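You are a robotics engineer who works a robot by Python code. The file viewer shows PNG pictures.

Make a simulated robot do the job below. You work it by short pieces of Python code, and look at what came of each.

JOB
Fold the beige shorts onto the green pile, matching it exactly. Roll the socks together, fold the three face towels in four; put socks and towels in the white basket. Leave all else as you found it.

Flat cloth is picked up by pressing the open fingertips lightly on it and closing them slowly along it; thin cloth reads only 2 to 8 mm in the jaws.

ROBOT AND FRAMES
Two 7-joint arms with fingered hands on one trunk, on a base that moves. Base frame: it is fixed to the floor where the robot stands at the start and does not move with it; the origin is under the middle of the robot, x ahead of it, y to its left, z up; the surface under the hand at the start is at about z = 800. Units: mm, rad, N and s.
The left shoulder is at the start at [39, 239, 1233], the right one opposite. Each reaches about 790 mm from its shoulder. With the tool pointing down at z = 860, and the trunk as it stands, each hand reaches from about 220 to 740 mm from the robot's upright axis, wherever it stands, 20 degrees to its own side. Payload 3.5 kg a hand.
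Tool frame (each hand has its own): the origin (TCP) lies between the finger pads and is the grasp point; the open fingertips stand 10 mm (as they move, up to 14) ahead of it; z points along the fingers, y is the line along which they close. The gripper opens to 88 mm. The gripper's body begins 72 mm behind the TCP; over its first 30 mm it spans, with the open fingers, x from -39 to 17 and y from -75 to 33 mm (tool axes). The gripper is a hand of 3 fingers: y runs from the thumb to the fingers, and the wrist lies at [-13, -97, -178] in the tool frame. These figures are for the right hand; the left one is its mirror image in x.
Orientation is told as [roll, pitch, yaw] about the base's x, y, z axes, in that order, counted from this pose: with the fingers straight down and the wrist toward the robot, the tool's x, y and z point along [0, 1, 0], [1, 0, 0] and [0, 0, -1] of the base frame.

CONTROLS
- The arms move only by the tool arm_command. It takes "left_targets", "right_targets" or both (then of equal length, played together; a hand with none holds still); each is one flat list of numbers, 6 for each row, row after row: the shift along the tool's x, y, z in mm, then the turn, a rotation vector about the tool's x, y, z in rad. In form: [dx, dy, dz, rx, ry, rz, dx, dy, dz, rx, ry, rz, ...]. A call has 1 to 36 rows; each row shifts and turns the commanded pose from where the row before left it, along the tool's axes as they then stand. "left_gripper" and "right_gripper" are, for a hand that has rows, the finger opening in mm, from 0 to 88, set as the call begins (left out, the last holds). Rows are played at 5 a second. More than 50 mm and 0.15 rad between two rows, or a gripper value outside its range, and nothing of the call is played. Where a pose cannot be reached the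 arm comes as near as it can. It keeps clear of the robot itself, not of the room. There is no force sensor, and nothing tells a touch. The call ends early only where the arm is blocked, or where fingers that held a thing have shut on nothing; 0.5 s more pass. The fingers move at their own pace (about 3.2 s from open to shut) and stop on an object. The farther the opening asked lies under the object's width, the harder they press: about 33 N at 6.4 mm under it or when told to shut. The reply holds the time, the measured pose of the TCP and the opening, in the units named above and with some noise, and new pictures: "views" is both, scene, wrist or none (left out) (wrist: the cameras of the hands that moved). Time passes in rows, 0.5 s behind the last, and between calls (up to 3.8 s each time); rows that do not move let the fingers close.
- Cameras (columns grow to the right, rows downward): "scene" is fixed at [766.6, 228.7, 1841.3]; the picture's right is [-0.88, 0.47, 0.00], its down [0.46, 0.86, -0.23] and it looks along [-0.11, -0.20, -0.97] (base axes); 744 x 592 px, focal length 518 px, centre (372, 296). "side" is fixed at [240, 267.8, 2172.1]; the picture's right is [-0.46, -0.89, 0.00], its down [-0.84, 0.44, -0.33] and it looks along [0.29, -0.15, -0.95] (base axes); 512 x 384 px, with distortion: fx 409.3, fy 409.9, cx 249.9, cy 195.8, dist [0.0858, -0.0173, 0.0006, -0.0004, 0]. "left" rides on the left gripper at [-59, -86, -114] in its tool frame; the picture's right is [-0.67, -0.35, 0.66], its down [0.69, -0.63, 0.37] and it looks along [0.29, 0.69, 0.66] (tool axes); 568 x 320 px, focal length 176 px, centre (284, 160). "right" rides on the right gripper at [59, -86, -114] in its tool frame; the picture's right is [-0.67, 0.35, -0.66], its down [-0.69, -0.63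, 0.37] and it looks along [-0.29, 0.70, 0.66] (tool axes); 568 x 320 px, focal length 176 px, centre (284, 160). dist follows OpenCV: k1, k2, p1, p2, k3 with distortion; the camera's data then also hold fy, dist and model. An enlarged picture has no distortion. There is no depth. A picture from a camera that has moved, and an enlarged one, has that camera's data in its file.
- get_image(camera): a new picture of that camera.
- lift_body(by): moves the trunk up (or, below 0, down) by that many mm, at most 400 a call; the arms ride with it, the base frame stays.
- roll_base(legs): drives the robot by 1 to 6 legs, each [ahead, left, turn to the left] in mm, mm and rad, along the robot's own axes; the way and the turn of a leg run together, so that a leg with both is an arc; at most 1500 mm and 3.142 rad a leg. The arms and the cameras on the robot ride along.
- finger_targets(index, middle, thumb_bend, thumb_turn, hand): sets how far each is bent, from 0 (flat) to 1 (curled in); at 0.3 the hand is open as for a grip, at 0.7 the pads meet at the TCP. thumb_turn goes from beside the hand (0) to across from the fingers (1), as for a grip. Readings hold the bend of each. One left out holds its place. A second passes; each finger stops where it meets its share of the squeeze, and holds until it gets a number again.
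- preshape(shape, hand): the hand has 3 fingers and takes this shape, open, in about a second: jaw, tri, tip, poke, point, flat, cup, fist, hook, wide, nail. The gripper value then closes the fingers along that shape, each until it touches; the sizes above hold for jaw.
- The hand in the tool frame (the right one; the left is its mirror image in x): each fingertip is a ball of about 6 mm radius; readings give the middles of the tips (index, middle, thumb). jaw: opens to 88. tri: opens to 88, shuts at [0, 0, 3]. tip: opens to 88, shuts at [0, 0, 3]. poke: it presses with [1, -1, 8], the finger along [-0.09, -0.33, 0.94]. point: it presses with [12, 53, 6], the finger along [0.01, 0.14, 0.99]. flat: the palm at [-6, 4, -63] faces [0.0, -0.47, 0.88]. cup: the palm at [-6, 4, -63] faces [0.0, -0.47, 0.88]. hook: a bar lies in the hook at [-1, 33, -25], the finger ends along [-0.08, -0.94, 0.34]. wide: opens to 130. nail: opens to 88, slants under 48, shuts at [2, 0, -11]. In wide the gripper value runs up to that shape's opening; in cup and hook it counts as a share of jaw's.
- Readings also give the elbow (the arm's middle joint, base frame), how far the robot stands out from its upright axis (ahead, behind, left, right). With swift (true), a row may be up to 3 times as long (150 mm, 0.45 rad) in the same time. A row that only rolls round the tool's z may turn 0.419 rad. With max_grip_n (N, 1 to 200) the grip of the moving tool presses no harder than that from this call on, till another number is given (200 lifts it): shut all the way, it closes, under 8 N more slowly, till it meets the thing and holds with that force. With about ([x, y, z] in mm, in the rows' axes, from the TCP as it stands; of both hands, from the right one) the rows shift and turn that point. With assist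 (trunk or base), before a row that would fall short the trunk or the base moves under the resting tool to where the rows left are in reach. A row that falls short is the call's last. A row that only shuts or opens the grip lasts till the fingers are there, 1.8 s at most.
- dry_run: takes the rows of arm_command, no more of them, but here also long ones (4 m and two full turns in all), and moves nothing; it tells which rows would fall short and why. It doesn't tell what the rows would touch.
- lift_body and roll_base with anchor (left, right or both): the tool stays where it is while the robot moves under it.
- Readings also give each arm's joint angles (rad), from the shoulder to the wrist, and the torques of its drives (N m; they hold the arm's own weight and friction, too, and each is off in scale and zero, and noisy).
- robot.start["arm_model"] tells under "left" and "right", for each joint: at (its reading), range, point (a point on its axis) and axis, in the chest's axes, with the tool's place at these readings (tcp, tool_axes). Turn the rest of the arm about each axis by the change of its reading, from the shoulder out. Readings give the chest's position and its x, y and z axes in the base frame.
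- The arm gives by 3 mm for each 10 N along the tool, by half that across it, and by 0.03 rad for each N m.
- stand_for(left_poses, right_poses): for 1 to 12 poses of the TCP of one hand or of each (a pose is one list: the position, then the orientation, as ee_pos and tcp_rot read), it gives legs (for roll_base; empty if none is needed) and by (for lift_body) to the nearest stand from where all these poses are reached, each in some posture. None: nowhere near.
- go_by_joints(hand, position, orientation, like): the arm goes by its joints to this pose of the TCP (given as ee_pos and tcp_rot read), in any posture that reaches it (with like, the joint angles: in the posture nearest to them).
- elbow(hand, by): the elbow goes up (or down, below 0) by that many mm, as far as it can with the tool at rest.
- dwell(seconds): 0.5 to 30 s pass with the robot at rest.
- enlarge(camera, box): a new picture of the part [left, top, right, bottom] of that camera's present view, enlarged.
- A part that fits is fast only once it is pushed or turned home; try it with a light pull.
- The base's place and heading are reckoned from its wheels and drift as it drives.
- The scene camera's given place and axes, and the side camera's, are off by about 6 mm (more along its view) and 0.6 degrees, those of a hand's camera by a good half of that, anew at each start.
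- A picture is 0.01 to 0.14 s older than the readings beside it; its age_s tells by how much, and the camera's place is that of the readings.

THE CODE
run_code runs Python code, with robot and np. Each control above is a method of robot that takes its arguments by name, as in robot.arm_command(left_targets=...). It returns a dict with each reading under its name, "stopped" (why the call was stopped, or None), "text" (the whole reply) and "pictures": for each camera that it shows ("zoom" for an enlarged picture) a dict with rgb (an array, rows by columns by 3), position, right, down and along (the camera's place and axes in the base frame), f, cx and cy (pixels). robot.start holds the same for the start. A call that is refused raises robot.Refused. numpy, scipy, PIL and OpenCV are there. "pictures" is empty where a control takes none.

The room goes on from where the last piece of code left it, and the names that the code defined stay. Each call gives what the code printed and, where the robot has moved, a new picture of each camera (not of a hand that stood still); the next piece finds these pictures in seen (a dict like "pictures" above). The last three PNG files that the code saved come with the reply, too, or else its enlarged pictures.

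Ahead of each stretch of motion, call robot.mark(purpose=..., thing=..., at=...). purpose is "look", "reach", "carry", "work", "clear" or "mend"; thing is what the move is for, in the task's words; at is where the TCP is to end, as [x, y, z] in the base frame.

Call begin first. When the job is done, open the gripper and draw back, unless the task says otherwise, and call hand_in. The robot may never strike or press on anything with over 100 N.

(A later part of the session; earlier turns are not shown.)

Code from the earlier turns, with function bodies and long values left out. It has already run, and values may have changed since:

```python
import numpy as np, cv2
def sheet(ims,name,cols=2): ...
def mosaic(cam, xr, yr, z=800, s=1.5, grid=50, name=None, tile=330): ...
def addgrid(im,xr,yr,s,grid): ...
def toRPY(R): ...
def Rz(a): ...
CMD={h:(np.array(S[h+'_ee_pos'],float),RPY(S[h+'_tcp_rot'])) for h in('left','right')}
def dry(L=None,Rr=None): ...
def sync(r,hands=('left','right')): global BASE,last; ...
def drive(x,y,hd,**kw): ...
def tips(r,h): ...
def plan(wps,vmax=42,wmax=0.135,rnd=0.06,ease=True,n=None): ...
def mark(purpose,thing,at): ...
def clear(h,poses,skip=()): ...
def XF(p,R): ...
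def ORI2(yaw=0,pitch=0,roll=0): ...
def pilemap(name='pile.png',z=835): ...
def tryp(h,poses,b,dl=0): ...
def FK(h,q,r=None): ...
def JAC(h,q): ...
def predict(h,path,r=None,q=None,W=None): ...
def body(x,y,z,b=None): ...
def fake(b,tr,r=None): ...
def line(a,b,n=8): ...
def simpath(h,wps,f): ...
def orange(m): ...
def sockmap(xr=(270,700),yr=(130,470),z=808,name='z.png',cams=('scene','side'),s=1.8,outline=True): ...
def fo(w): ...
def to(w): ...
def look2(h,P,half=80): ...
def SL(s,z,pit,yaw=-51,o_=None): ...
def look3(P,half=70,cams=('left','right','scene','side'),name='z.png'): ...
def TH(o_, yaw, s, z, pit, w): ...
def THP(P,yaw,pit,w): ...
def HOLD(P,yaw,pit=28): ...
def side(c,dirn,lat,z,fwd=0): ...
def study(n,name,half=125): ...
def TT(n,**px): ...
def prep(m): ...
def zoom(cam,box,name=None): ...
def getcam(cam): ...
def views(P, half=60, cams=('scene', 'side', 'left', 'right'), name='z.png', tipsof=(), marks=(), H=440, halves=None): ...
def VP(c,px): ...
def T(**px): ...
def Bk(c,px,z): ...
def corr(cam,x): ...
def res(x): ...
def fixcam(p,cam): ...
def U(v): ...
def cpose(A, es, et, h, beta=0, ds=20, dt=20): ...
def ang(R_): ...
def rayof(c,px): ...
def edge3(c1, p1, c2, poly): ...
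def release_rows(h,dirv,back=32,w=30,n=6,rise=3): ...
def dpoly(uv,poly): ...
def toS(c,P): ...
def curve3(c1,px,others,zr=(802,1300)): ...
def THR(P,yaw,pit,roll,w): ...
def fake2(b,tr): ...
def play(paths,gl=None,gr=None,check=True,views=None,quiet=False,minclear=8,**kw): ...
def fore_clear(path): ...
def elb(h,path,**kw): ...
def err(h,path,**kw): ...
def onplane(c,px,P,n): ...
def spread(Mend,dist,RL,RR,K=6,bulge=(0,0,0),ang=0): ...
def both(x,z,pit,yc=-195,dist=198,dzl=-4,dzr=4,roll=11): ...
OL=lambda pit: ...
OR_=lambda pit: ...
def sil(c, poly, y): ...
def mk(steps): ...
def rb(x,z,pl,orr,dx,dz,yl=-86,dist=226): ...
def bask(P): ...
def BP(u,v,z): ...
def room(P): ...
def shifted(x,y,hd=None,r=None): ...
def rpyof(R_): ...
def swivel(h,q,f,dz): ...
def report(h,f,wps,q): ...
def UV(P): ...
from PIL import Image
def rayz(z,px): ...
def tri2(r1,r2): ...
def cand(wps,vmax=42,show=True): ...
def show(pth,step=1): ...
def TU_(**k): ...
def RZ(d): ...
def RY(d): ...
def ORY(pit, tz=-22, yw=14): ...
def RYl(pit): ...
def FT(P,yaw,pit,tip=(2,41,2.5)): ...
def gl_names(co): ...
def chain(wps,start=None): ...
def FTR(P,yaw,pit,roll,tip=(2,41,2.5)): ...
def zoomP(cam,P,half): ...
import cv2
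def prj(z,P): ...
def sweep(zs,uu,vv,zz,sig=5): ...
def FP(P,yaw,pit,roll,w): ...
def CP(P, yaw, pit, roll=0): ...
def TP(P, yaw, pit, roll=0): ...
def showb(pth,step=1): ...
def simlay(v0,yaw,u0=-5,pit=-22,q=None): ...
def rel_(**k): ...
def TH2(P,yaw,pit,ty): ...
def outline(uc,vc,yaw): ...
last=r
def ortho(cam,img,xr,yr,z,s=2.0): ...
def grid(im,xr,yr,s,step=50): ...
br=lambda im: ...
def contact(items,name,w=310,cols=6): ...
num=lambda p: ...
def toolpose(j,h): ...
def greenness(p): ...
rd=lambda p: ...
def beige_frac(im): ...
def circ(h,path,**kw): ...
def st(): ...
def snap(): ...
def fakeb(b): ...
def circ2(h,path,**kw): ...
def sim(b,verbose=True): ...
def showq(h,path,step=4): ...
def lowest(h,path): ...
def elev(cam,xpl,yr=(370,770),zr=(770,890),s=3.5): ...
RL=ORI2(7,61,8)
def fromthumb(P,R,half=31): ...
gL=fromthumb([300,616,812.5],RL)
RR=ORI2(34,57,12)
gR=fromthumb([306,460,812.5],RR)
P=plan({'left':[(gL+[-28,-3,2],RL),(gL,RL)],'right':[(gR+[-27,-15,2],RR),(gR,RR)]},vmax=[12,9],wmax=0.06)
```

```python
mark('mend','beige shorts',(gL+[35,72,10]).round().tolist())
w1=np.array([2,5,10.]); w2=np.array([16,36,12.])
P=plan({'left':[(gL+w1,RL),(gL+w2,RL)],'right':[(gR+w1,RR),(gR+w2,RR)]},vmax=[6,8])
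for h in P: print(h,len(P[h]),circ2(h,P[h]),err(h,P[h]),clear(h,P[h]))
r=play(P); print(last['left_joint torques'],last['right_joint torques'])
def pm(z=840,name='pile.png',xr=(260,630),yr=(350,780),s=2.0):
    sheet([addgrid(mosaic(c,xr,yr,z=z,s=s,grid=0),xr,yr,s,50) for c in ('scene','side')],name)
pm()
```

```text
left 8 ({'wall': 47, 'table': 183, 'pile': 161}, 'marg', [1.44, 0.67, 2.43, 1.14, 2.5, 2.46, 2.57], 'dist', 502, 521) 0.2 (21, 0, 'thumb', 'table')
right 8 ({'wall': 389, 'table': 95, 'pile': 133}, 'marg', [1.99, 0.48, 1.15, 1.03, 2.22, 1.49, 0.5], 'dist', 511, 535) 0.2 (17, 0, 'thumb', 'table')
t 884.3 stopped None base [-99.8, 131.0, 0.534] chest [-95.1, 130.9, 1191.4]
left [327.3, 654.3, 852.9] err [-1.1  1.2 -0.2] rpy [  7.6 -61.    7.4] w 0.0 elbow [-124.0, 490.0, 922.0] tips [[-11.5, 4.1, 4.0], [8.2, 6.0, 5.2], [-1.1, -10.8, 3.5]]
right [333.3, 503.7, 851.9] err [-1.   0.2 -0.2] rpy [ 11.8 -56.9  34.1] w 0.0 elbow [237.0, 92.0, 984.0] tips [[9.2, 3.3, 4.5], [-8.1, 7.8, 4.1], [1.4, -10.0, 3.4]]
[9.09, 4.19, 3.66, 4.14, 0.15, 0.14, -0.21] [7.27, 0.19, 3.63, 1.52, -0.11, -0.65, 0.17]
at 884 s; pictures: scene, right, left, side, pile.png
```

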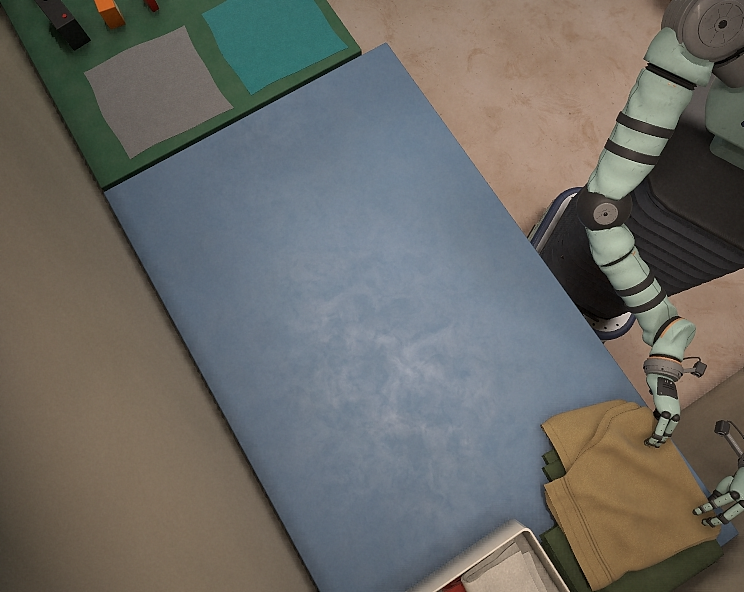

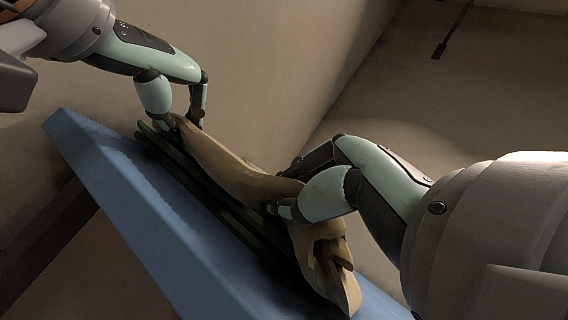

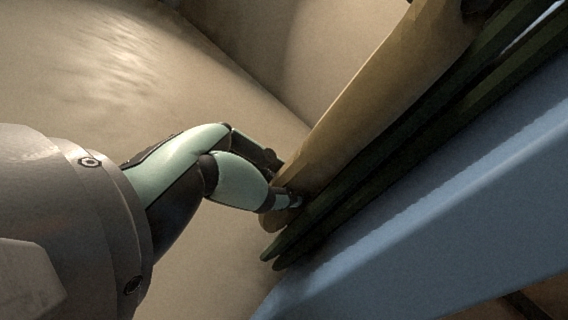

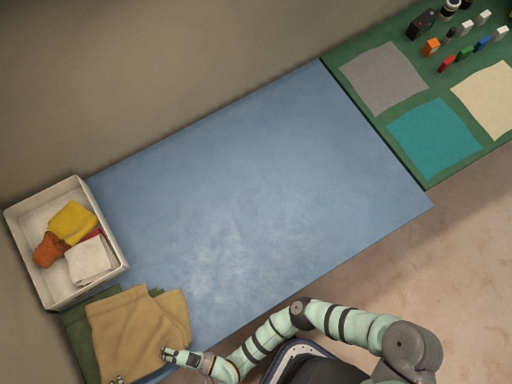

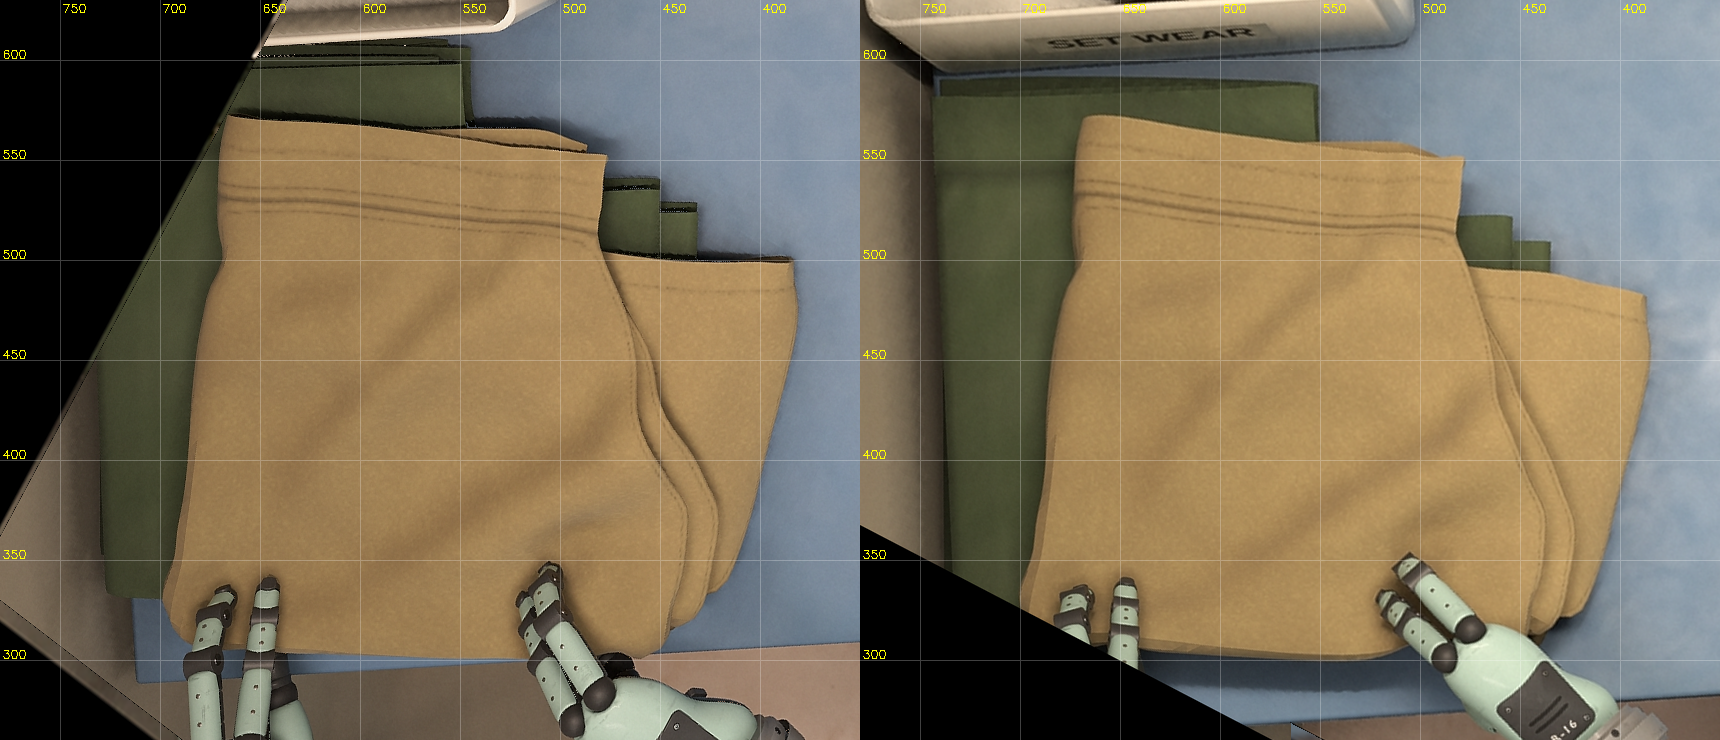

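```python
print(last['time_s'],CMD['left'][0],CMD['right'][0],last['robot x, y, heading'])
def barpose(dx,dy,dz,dp=0,th=0):
    # offsets from the first grip; dp lowers the pitch; th turns the bar about the left hand
    M=Rz(th); pl_=gL+[dx,dy,dz]; pr_=pl_+M@(gR-gL)
    return (pl_,M@ORI2(7,61-dp,8)),(pr_,M@ORI2(34,57-dp,12))
arc=[(45,50,90,4),(130,65,190,10),(215,76,275,14),(235,78,265,14),(150,76,180,10),(75,74,90,4),(35,72,12,0),(-20,66,16,0)]
def simstand(b):
    b0=last['robot x, y, heading']; out=[]
    for k,h in enumerate(('left','right')):
        q=np.array(last[h+'_joint angles']); ww=[]
        for u in np.linspace(0,1,9)[1:]:
            f=fakeb(np.array([b0[0],b0[1],np.degrees(b0[2])])*(1-u)+np.array(b)*u); q=predict(h,[CMD[h]]*2,r=f,q=q)[-1][0]; ww.append(circ2(h,[CMD[h]],r=f,q=q)[0]['wall'])
        pp=chain([barpose(*a)[k] for a in arc],CMD[h])
        o=predict(h,pp,r=f,q=q)
        fa=min(np.linalg.norm((J[3]+(J[5]-J[3])*t)[:2]-b[:2]) for _,J in o for t in np.linspace(0,1,5))
        print('  ',h,'anchor wall',min(ww),circ2(h,pp,r=f,q=q),err(h,pp,r=f,q=q),'fore-axis',round(fa))
for b in [(-30,160,35),(-30,140,33),(-10,140,33),(-40,165,30),(0,150,38),(-20,125,36)]:
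    print(b); simstand(b)
ps=[barpose(*a) for a in arc]
print(clear('left',chain([p[0] for p in ps],CMD['left'])),clear('right',chain([p[1] for p in ps],CMD['right'])))
print(robot.stand_for(left_poses=[list(p[0][0])+list(toRPY(p[0][1])) for p in ps],right_poses=[list(p[1][0])+list(toRPY(p[1][1])) for p in ps])['text'])
```

```text
884.3 [328.38900002 653.10052313 853.05348538] [334.30581414 503.54801601 852.0969997 ] [-99.8, 131.0, 0.534]
(-30, 160, 35)
   left anchor wall 12 ({'wall': -10, 'table': 154, 'pile': 130}, 'marg', [1.33, 0.77, 1.67, 0.9, 2.33, 2.43, 2.13], 'dist', 448, 542) 0.2 fore-axis 355
   right anchor wall 365 ({'wall': 342, 'table': 70, 'pile': 90}, 'marg', [1.67, 0.42, 1.19, 0.84, 2.21, 1.33, 0.59], 'dist', 435, 518) 0.2 fore-axis 263
(-30, 140, 33)
   left anchor wall 26 ({'wall': 4, 'table': 151, 'pile': 128}, 'marg', [1.32, 0.81, 1.6, 0.92, 2.32, 2.42, 2.09], 'dist', 452, 544) 0.2 fore-axis 368
   right anchor wall 379 ({'wall': 355, 'table': 78, 'pile': 95}, 'marg', [1.6, 0.33, 1.18, 0.96, 2.21, 1.38, 0.55], 'dist', 460, 539) 0.3 fore-axis 264
(-10, 140, 33)
   left anchor wall 22 ({'wall': 1, 'table': 144, 'pile': 120}, 'marg', [1.27, 0.84, 1.66, 0.86, 2.33, 2.42, 2.08], 'dist', 440, 527) 0.2 fore-axis 371
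   right anchor wall 379 ({'wall': 356, 'table': 74, 'pile': 92}, 'marg', [1.64, 0.29, 1.17, 0.93, 2.2, 1.35, 0.57], 'dist', 454, 537) 0.3 fore-axis 250
(-40, 165, 30)
   left anchor wall -1 ({'wall': -23, 'table': 150, 'pile': 126}, 'marg', [1.24, 0.77, 1.83, 0.84, 2.33, 2.36, 2.16], 'dist', 435, 528) 0.2 fore-axis 352
   right anchor wall 371 ({'wall': 347, 'table': 78, 'pile': 95}, 'marg', [1.58, 0.38, 1.15, 0.92, 2.2, 1.4, 0.56], 'dist', 452, 530) 0.3 fore-axis 262
(0, 150, 38)
   left anchor wall 22 ({'wall': 1, 'table': 147, 'pile': 123}, 'marg', [1.33, 0.81, 1.6, 0.88, 2.35, 2.42, 2.07], 'dist', 444, 534) 0.2 fore-axis 366
   right anchor wall 366 ({'wall': 344, 'table': 61, 'pile': 84}, 'marg', [1.75, 0.38, 1.21, 0.78, 2.21, 1.26, 0.61], 'dist', 425, 515) 0.2 fore-axis 248
(-20, 125, 36)
   left anchor wall 45 ({'wall': 24, 'table': 153, 'pile': 130}, 'marg', [1.39, 0.83, 1.41, 0.85, 2.36, 2.37, 2.03], 'dist', 465, 555) 0.2 fore-axis 376
   right anchor wall 382 ({'wall': 358, 'table': 76, 'pile': 93}, 'marg', [1.64, 0.31, 1.21, 0.96, 2.22, 1.35, 0.55], 'dist', 460, 541) 0.3 fore-axis 264
(21, 55, 'thumb', 'table') (24, 55, 'thumb', 'table')
legs: [[150.0, 75.0, 0.0]]
by: 0.0
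at 884 s; pictures: scene, side
```

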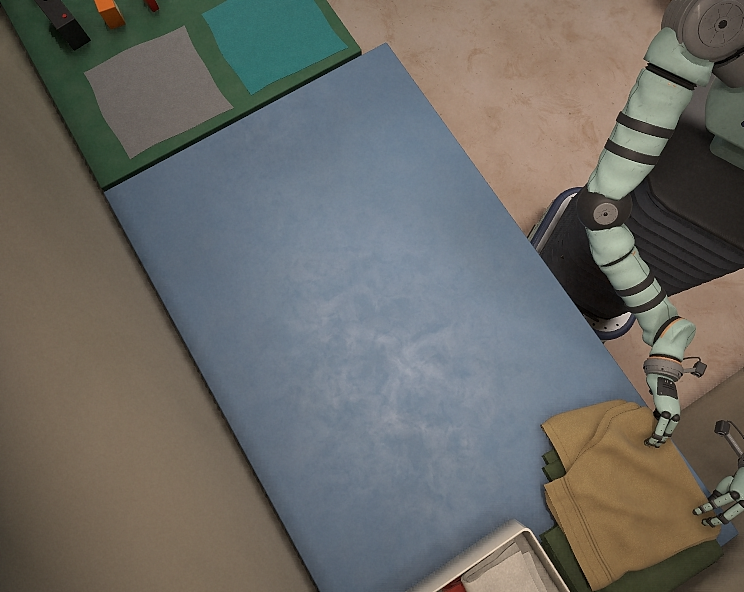

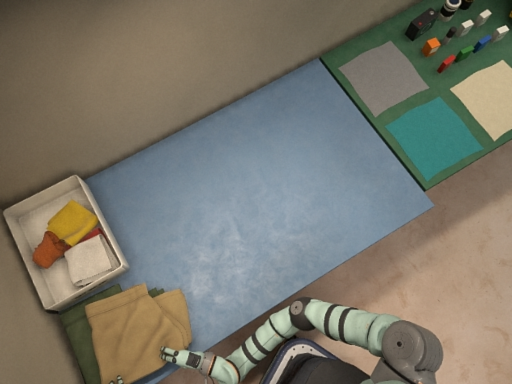

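```python
def bargo(wps,vmax=25,**kw):
    ps=[barpose(*a) for a in wps]
    P=plan({'left':[p[0] for p in ps],'right':[p[1] for p in ps]},vmax=vmax)
    for h in P:
        c=circ2(h,P[h]); e=err(h,P[h]); cl=clear(h,P[h]); print(h,len(P[h]),c,e,cl)
        if c[0]['wall']<8 or c[0]['pile']<20 or min(c[2])<0.2 or e>3 or cl[0]<8: raise RuntimeError('unsafe')
    r=play(P,**kw)
    if r['stopped']: sync(last)
    print(last['left_joint torques'],last['right_joint torques']); return r
mark('mend','beige shorts',barpose(35,72,12)[0][0].round().tolist())
r=bargo([(26,42,50,2),(58,54,105,5)],vmax=22)
if not r['stopped']:
    simstand((-20,128,36))
    r=drive(-20,128,36,anchor='both'); print(r['stopped'],last['left_joint angles'],last['right_joint angles'])
pm()
```

```text
left 7 ({'wall': 26, 'table': 184, 'pile': 161}, 'marg', [1.54, 0.74, 2.25, 1.16, 2.53, 2.48, 2.25], 'dist', 495, 518) 0.1 (26, 0, 'thumb', 'table')
right 7 ({'wall': 373, 'table': 101, 'pile': 135}, 'marg', [1.89, 0.49, 1.17, 1.05, 2.26, 1.56, 0.51], 'dist', 503, 532) 0.1 (29, 0, 'thumb', 'table')
t 886.6 stopped None base [-99.8, 131.0, 0.534] chest [-93.8, 131.8, 1190.9]
left [369.6, 673.2, 945.2] err [-0.8  2.1 -0.9] rpy [  7.7 -56.3   7.4] w 0.0 elbow [-107.0, 554.0, 967.0] tips [[-11.5, 4.1, 4.3], [8.2, 6.0, 5.2], [-1.1, -10.8, 3.5]]
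right [375.9, 521.6, 944.1] err [-0.4  0.1 -1. ] rpy [ 11.7 -52.4  34.2] w 0.0 elbow [283.0, 90.0, 1027.0] tips [[7.8, 3.1, 4.4], [-8.7, 7.3, 4.3], [1.4, -10.0, 3.4]]
[11.96, 5.13, 4.77, 4.36, -0.07, 0.37, -0.19] [8.76, -0.1, 4.67, 2.81, -0.52, -0.49, 0.18]
   left anchor wall 20 ({'wall': 19, 'table': 152, 'pile': 129}, 'marg', [1.38, 0.86, 1.46, 0.88, 2.32, 2.38, 2.08], 'dist', 461, 552) 0.2 fore-axis 392
   right anchor wall 368 ({'wall': 356, 'table': 75, 'pile': 92}, 'marg', [1.63, 0.32, 1.21, 0.94, 2.24, 1.34, 0.55], 'dist', 456, 538) 0.3 fore-axis 266
t 889.2 stopped None base [-13.3, 127.2, 0.626] chest [-13.3, 128.9, 1190.4]
left [367.4, 675.4, 945.2] err [0. 0. 0.] rpy [  7.7 -55.7   7.5] w 0.0 elbow [-109.0, 555.0, 969.0] tips [[-11.5, 4.1, 4.3], [8.2, 6.0, 5.2], [-1.1, -10.8, 3.5]]
right [374.8, 524.1, 944.4] err [0. 0. 0.] rpy [ 11.9 -52.2  34.3] w 0.0 elbow [348.0, 106.0, 993.0] tips [[7.8, 3.1, 4.4], [-8.7, 7.3, 4.3], [1.4, -10.0, 3.4]]
None [0.45, 0.653, -0.375, 1.546, -0.101, -0.033, 0.77] [0.934, 0.188, -1.215, 1.52, -0.297, -1.508, 2.131]
at 889 s; pictures: scene, right, left, side, pile.png
```

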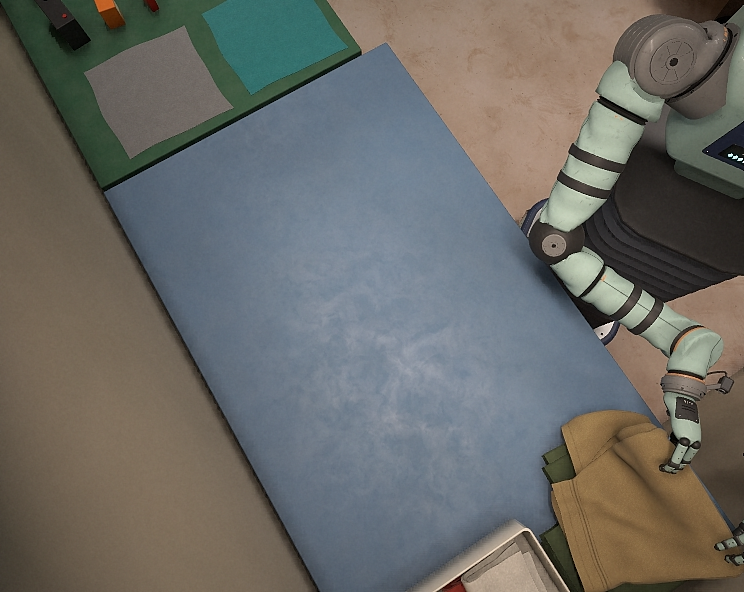

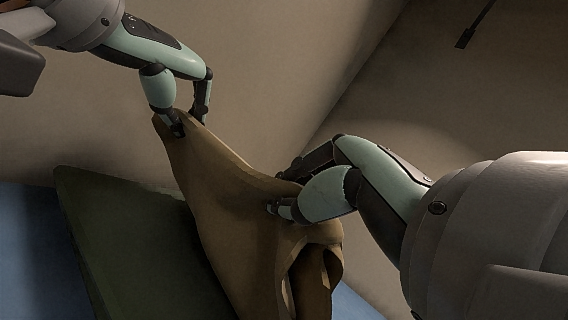

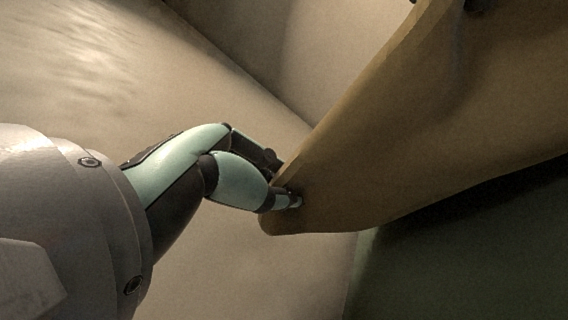

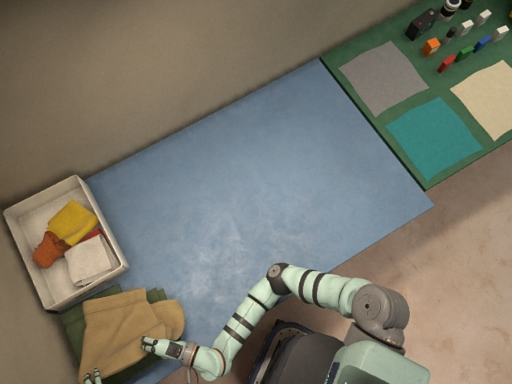

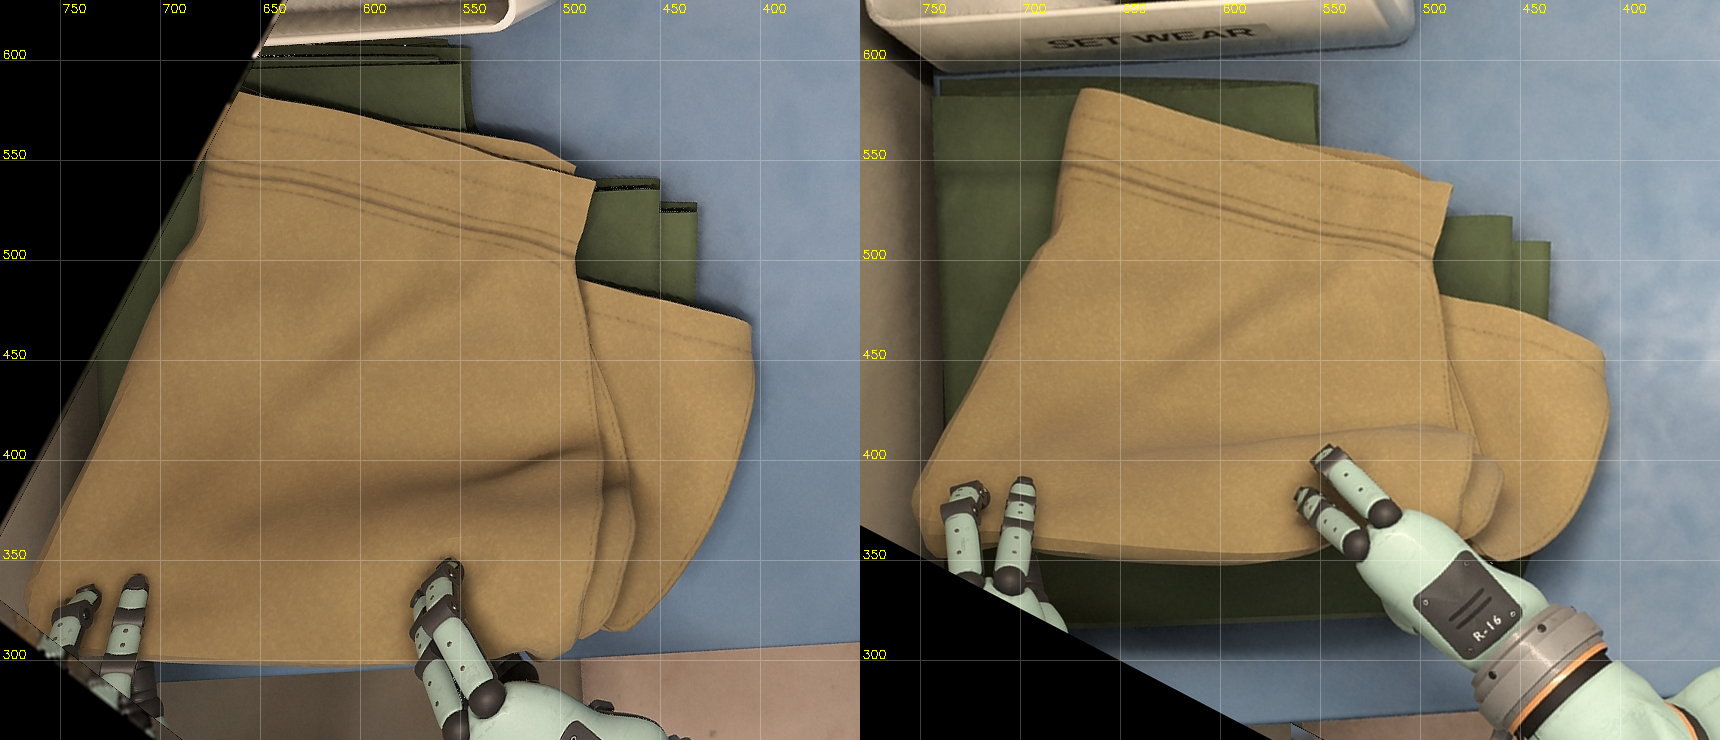

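```python
r=bargo([(118,60,185,10),(195,68,262,14)],vmax=24)
views(np.array([540,620,960]),half=190,cams=('scene','side','right','left'),name='z.png',tipsof=('left','right'))
```

```text
left 11 ({'wall': 19, 'table': 182, 'pile': 151}, 'marg', [1.62, 1.06, 1.63, 0.97, 2.37, 2.52, 2.08], 'dist', 462, 516) 0.2 (35, 9, 'wrist', 'wallL')
right 11 ({'wall': 361, 'table': 84, 'pile': 138}, 'marg', [1.7, 0.6, 1.36, 0.91, 2.56, 1.37, 0.88], 'dist', 449, 471) 0.1 (126, 0, 'thumb', 'table')
t 892.6 stopped None base [-13.3, 127.2, 0.626] chest [-12.2, 129.4, 1191.0]
left [507.2, 684.2, 1103.3] err [-0.2 -0.9  0.2] rpy [  8.4 -47.    6.6] w 0.0 elbow [25.0, 618.0, 1138.0] tips [[-11.1, 3.1, 3.8], [11.4, 5.9, 5.2], [-0.6, -10.9, 3.9]]
right [512.9, 535.9, 1102.2] err [-0.4  0.4  0.1] rpy [ 11.8 -43.1  34.1] w 0.0 elbow [423.0, 109.0, 1105.0] tips [[7.4, 2.7, 3.5], [-9.7, 5.6, 2.9], [1.4, -10.0, 3.4]]
[16.23, 4.76, 6.81, 1.75, -0.26, 0.38, -0.02] [10.43, 1.84, 4.81, 2.46, -0.61, -0.05, 0.3]
at 893 s; pictures: scene, right, left, side, z.png
```

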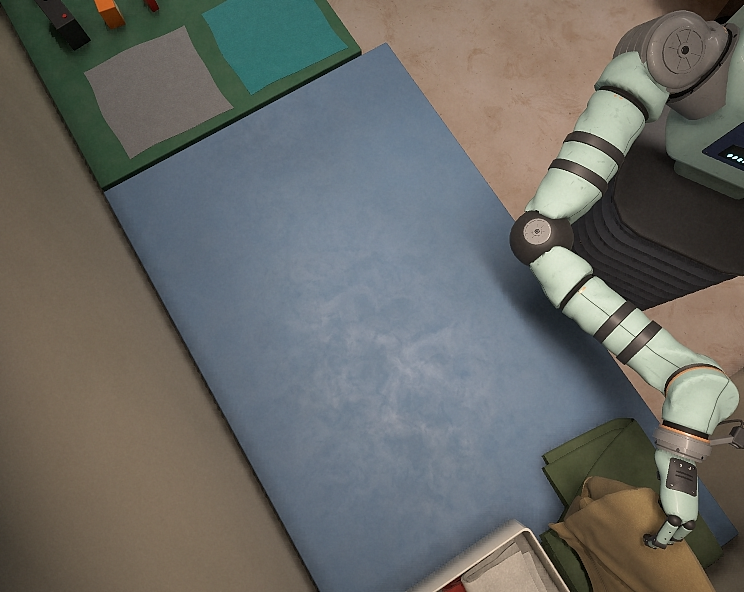

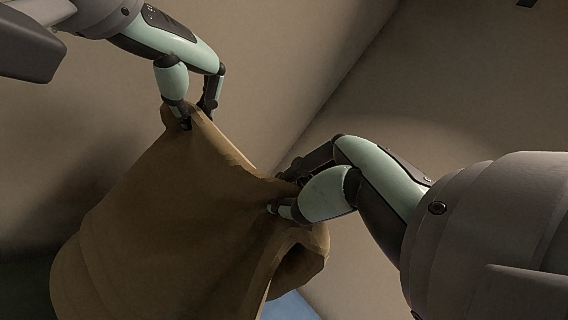

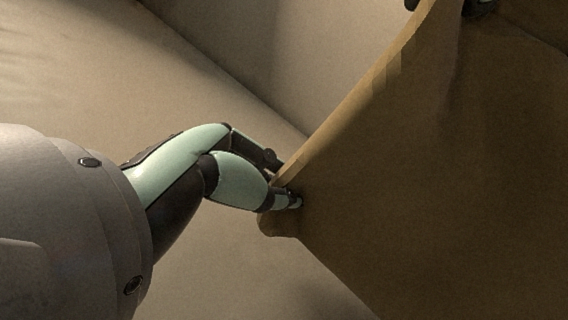

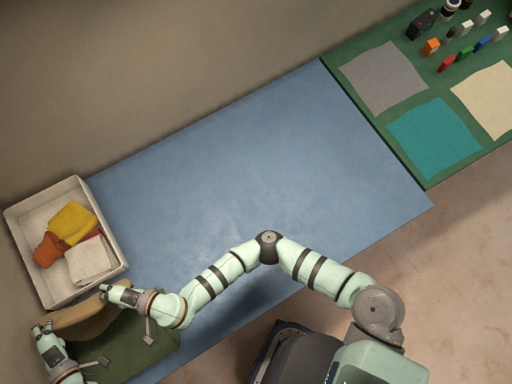

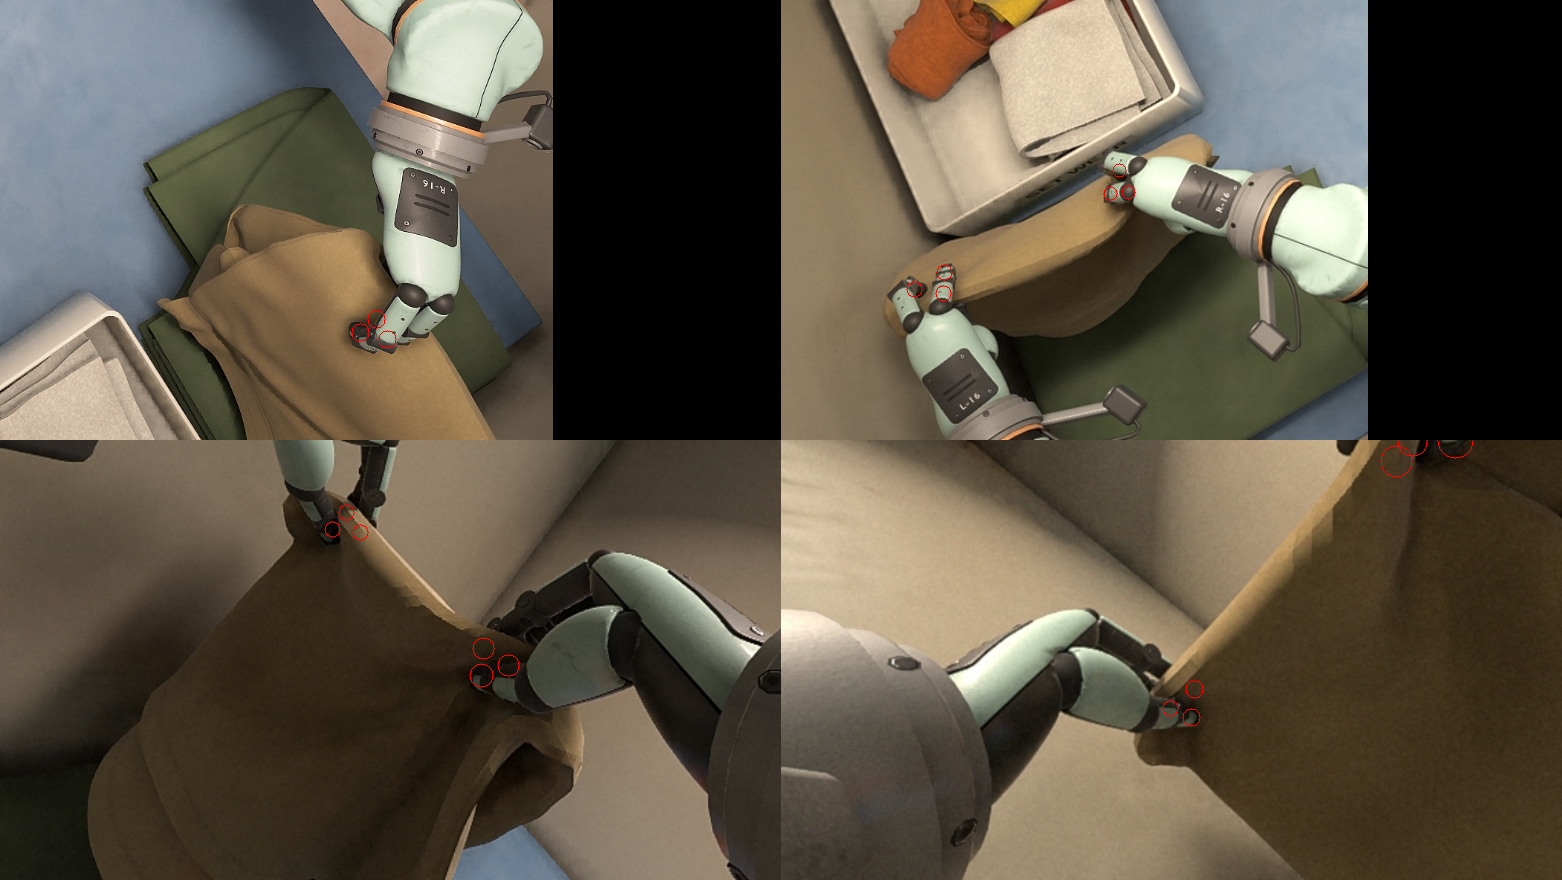

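```python
views(np.array([550,590,860]),half=110,cams=('scene','side','right','left'),name='z.png',H=500)
pm(826)
```

```text
left not in view
at 894 s; pictures: z.png, pile.png
```

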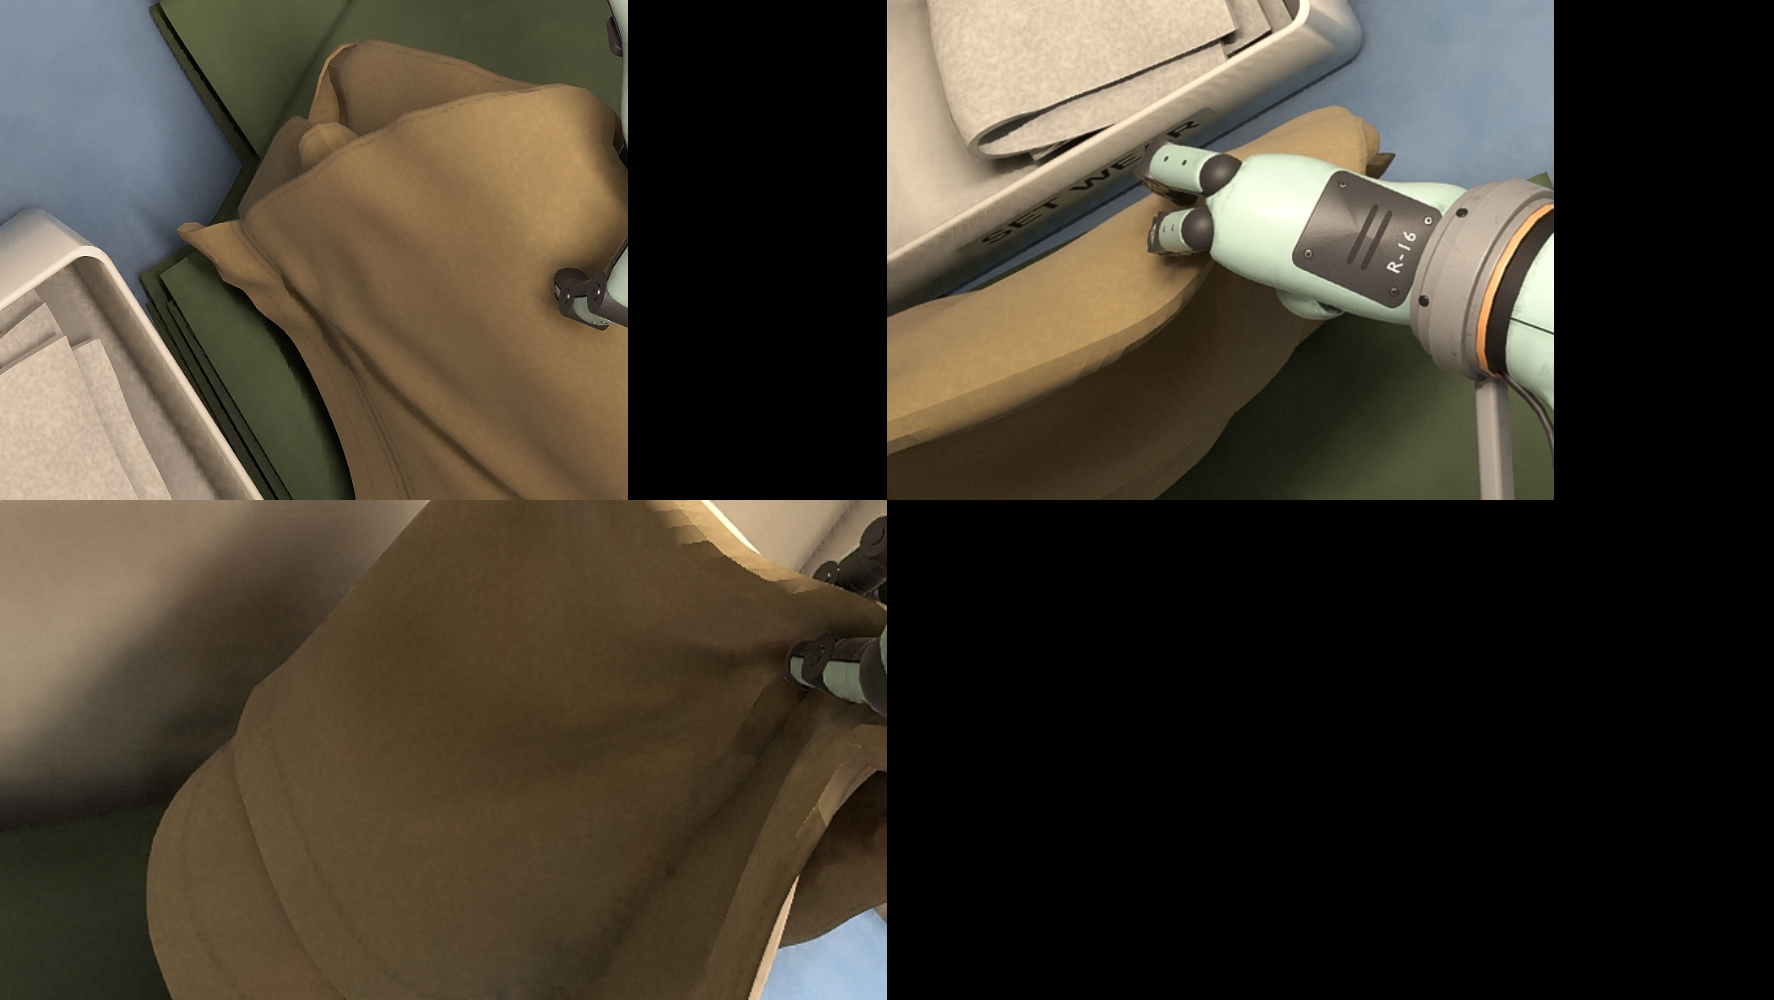

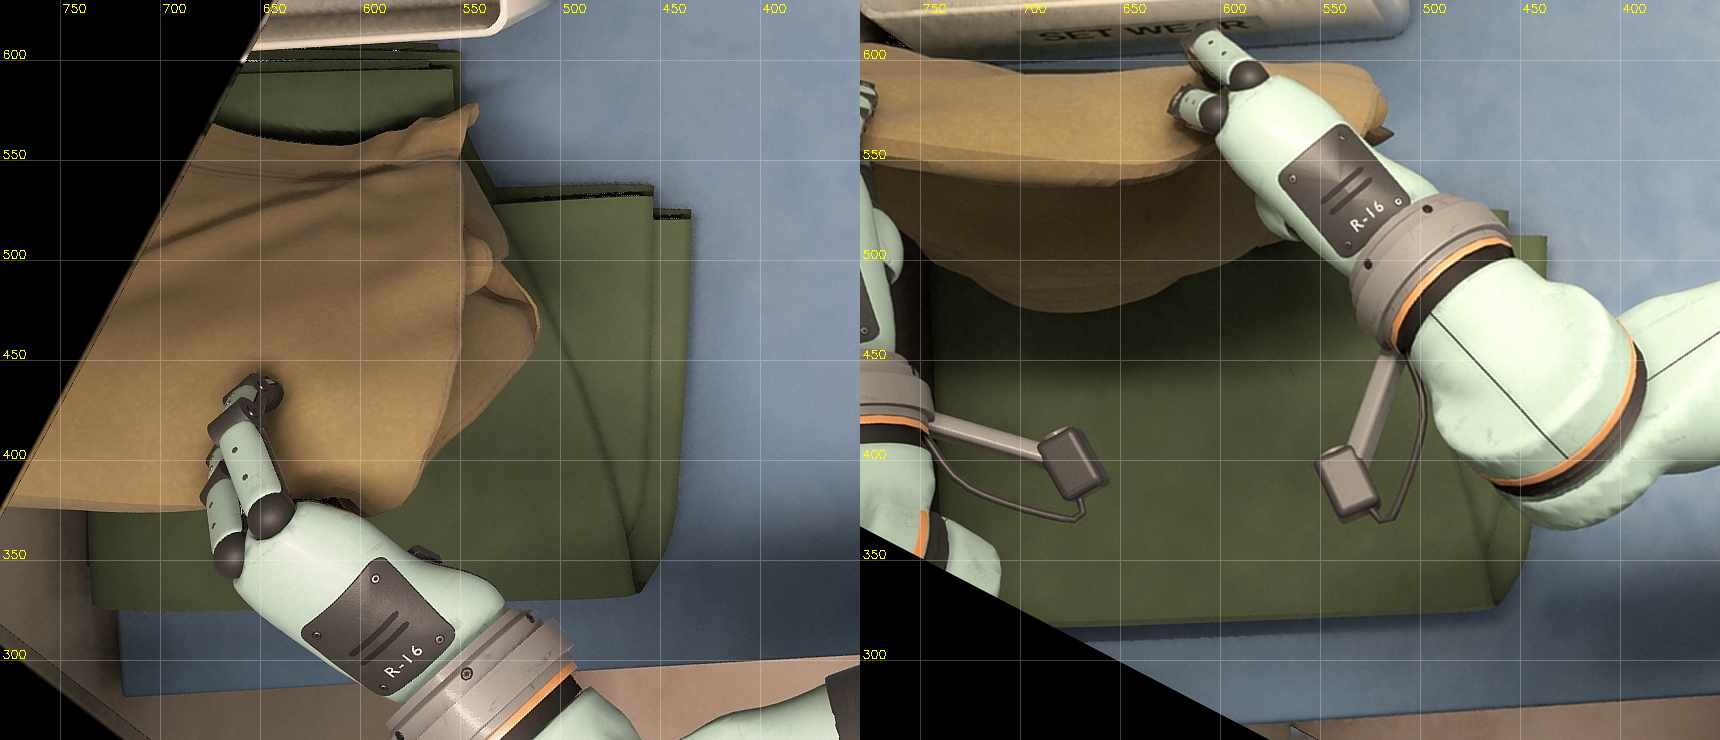

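```python
views(np.array([550,590,860]),half=110,cams=('scene','side','right','left'),name='z0.png',H=500)
print(getcam('right')['position'])
for nm,pxs,zs in (('waist',[(236,738),(185,782),(150,850),(147,910),(170,995)],(835,850,870)),('hem',[(255,688),(236,738),(245,820),(285,920),(340,995)],(880,900,920))):
    for z in zs: print(nm,z,[np.round(Bk('right',p,z)[:2]).tolist() for p in pxs])
for z in (835,850,870,900):
    print('side',z,[np.round(Bk('side',p,z)[:2]).tolist() for p in [(1160,495),(1232,415),(1295,350),(1392,155)]])
    print('scene',z,[np.round(Bk('scene',p,z)[:2]).tolist() for p in [(178,230),(215,280),(285,330),(330,420),(355,498),(350,43),(300,118)]])
a=getcam('right'); z=zoom('right',[0,130,340,320]); im=(255*(z['rgb']/255.)**0.55).astype(np.uint8)
z2=zoom('left',[230,120,568,320]); im2=(255*(z2['rgb']/255.)**0.55).astype(np.uint8)
sheet([cv2.resize(im,None,fx=1.5,fy=1.5),cv2.resize(im2,None,fx=1.5,fy=1.5)],'z.png')
```

```text
left not in view
[ 368.48207732  481.42462795 1135.22222664]
waist 835 [[524.0, 772.0], [504.0, 746.0], [491.0, 712.0], [488.0, 684.0], [491.0, 646.0]]
waist 850 [[516.0, 757.0], [497.0, 733.0], [485.0, 700.0], [482.0, 674.0], [485.0, 638.0]]
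waist 870 [[506.0, 738.0], [488.0, 715.0], [476.0, 685.0], [474.0, 660.0], [477.0, 627.0]]
hem 880 [[512.0, 761.0], [501.0, 728.0], [498.0, 683.0], [503.0, 634.0], [512.0, 599.0]]
hem 900 [[500.0, 739.0], [490.0, 709.0], [488.0, 667.0], [492.0, 622.0], [501.0, 590.0]]
hem 920 [[489.0, 717.0], [480.0, 690.0], [478.0, 651.0], [482.0, 610.0], [490.0, 581.0]]
side 835 [[474.0, 656.0], [491.0, 617.0], [503.0, 582.0], [562.0, 513.0]]
scene 835 [[580.0, 539.0], [576.0, 565.0], [560.0, 597.0], [563.0, 638.0], [570.0, 669.0], [466.0, 508.0], [504.0, 525.0]]
side 850 [[472.0, 652.0], [488.0, 613.0], [500.0, 579.0], [558.0, 510.0]]
scene 850 [[583.0, 534.0], [579.0, 560.0], [563.0, 591.0], [566.0, 631.0], [573.0, 662.0], [470.0, 504.0], [508.0, 520.0]]
side 870 [[468.0, 646.0], [484.0, 607.0], [497.0, 574.0], [553.0, 506.0]]
scene 870 [[586.0, 528.0], [583.0, 553.0], [567.0, 584.0], [570.0, 623.0], [577.0, 654.0], [476.0, 498.0], [514.0, 514.0]]
side 900 [[463.0, 637.0], [479.0, 599.0], [491.0, 567.0], [546.0, 500.0]]
scene 900 [[592.0, 518.0], [589.0, 542.0], [574.0, 573.0], [576.0, 611.0], [584.0, 640.0], [486.0, 490.0], [522.0, 505.0]]
at 894 s; pictures: z0.png, z.png
```

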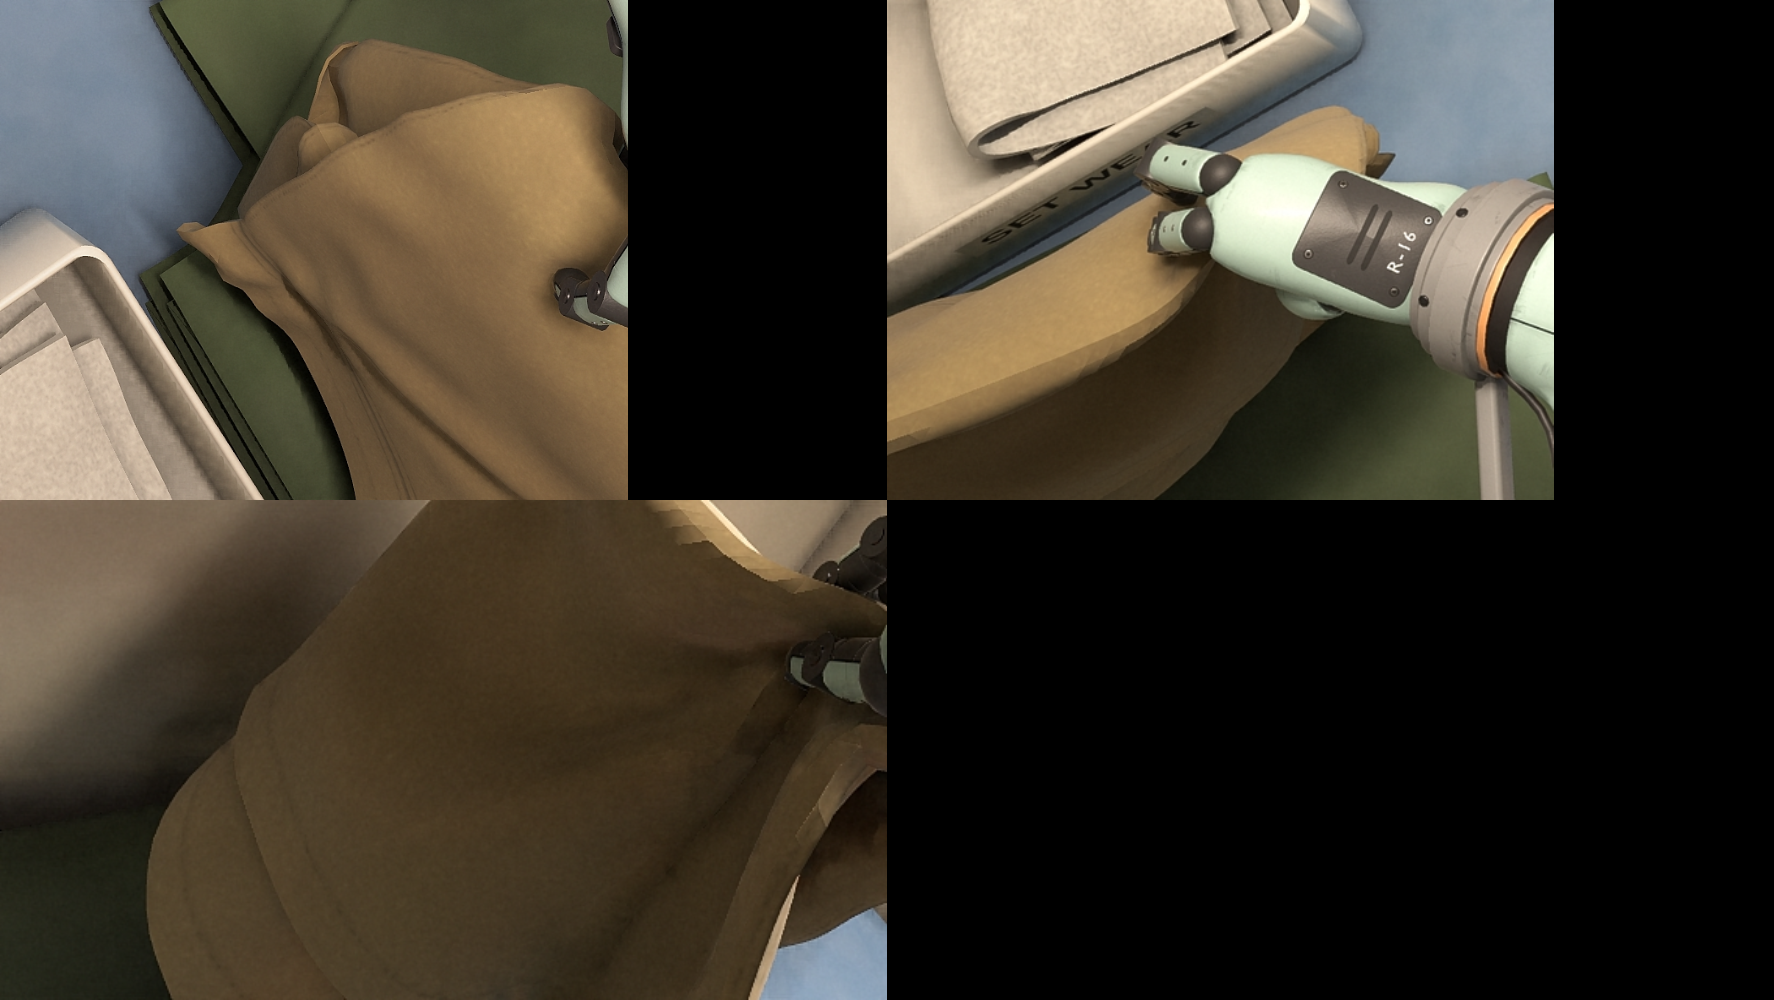

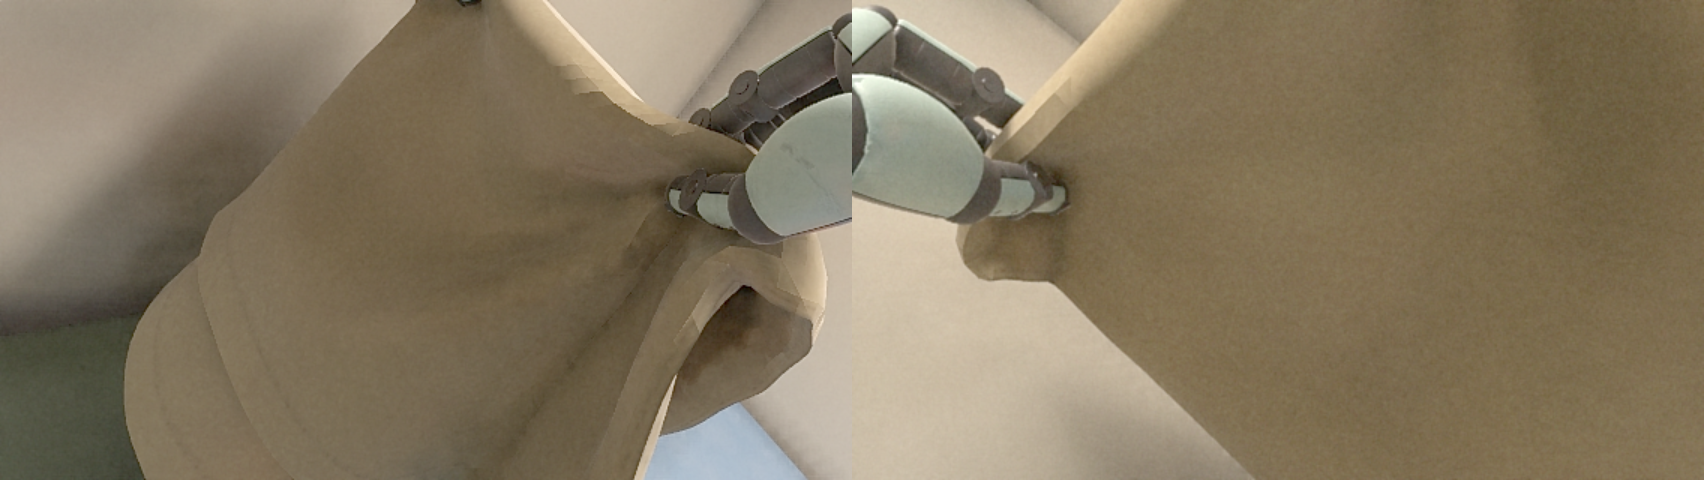

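```python
z1=zoom('scene',[535,460,645,570]); z2=zoom('side',[30,275,150,355]); z3=zoom('right',[30,200,200,320])
def gam(z,k,g=0.6): return cv2.resize((255*(z['rgb']/255.)**g).astype(np.uint8),None,fx=k,fy=k,interpolation=cv2.INTER_CUBIC)
a=gam(z1,760/z1['rgb'].shape[0]); b=gam(z2,1000/z2['rgb'].shape[1]); 
o=np.zeros((760,a.shape[1]+b.shape[1],3),np.uint8); o[:,:a.shape[1]]=a[:760]; o[:b.shape[0],a.shape[1]:]=b[:760]
Image.fromarray(o).save('z.png')
print([np.round(BP(u,v,905)).tolist() for u,v in ((0,0),(0,100),(0,200))])
```

```text
[[623.0, 511.0, 905.0], [617.0, 611.0, 905.0], [611.0, 711.0, 905.0]]
at 894 s; pictures: z.png
```

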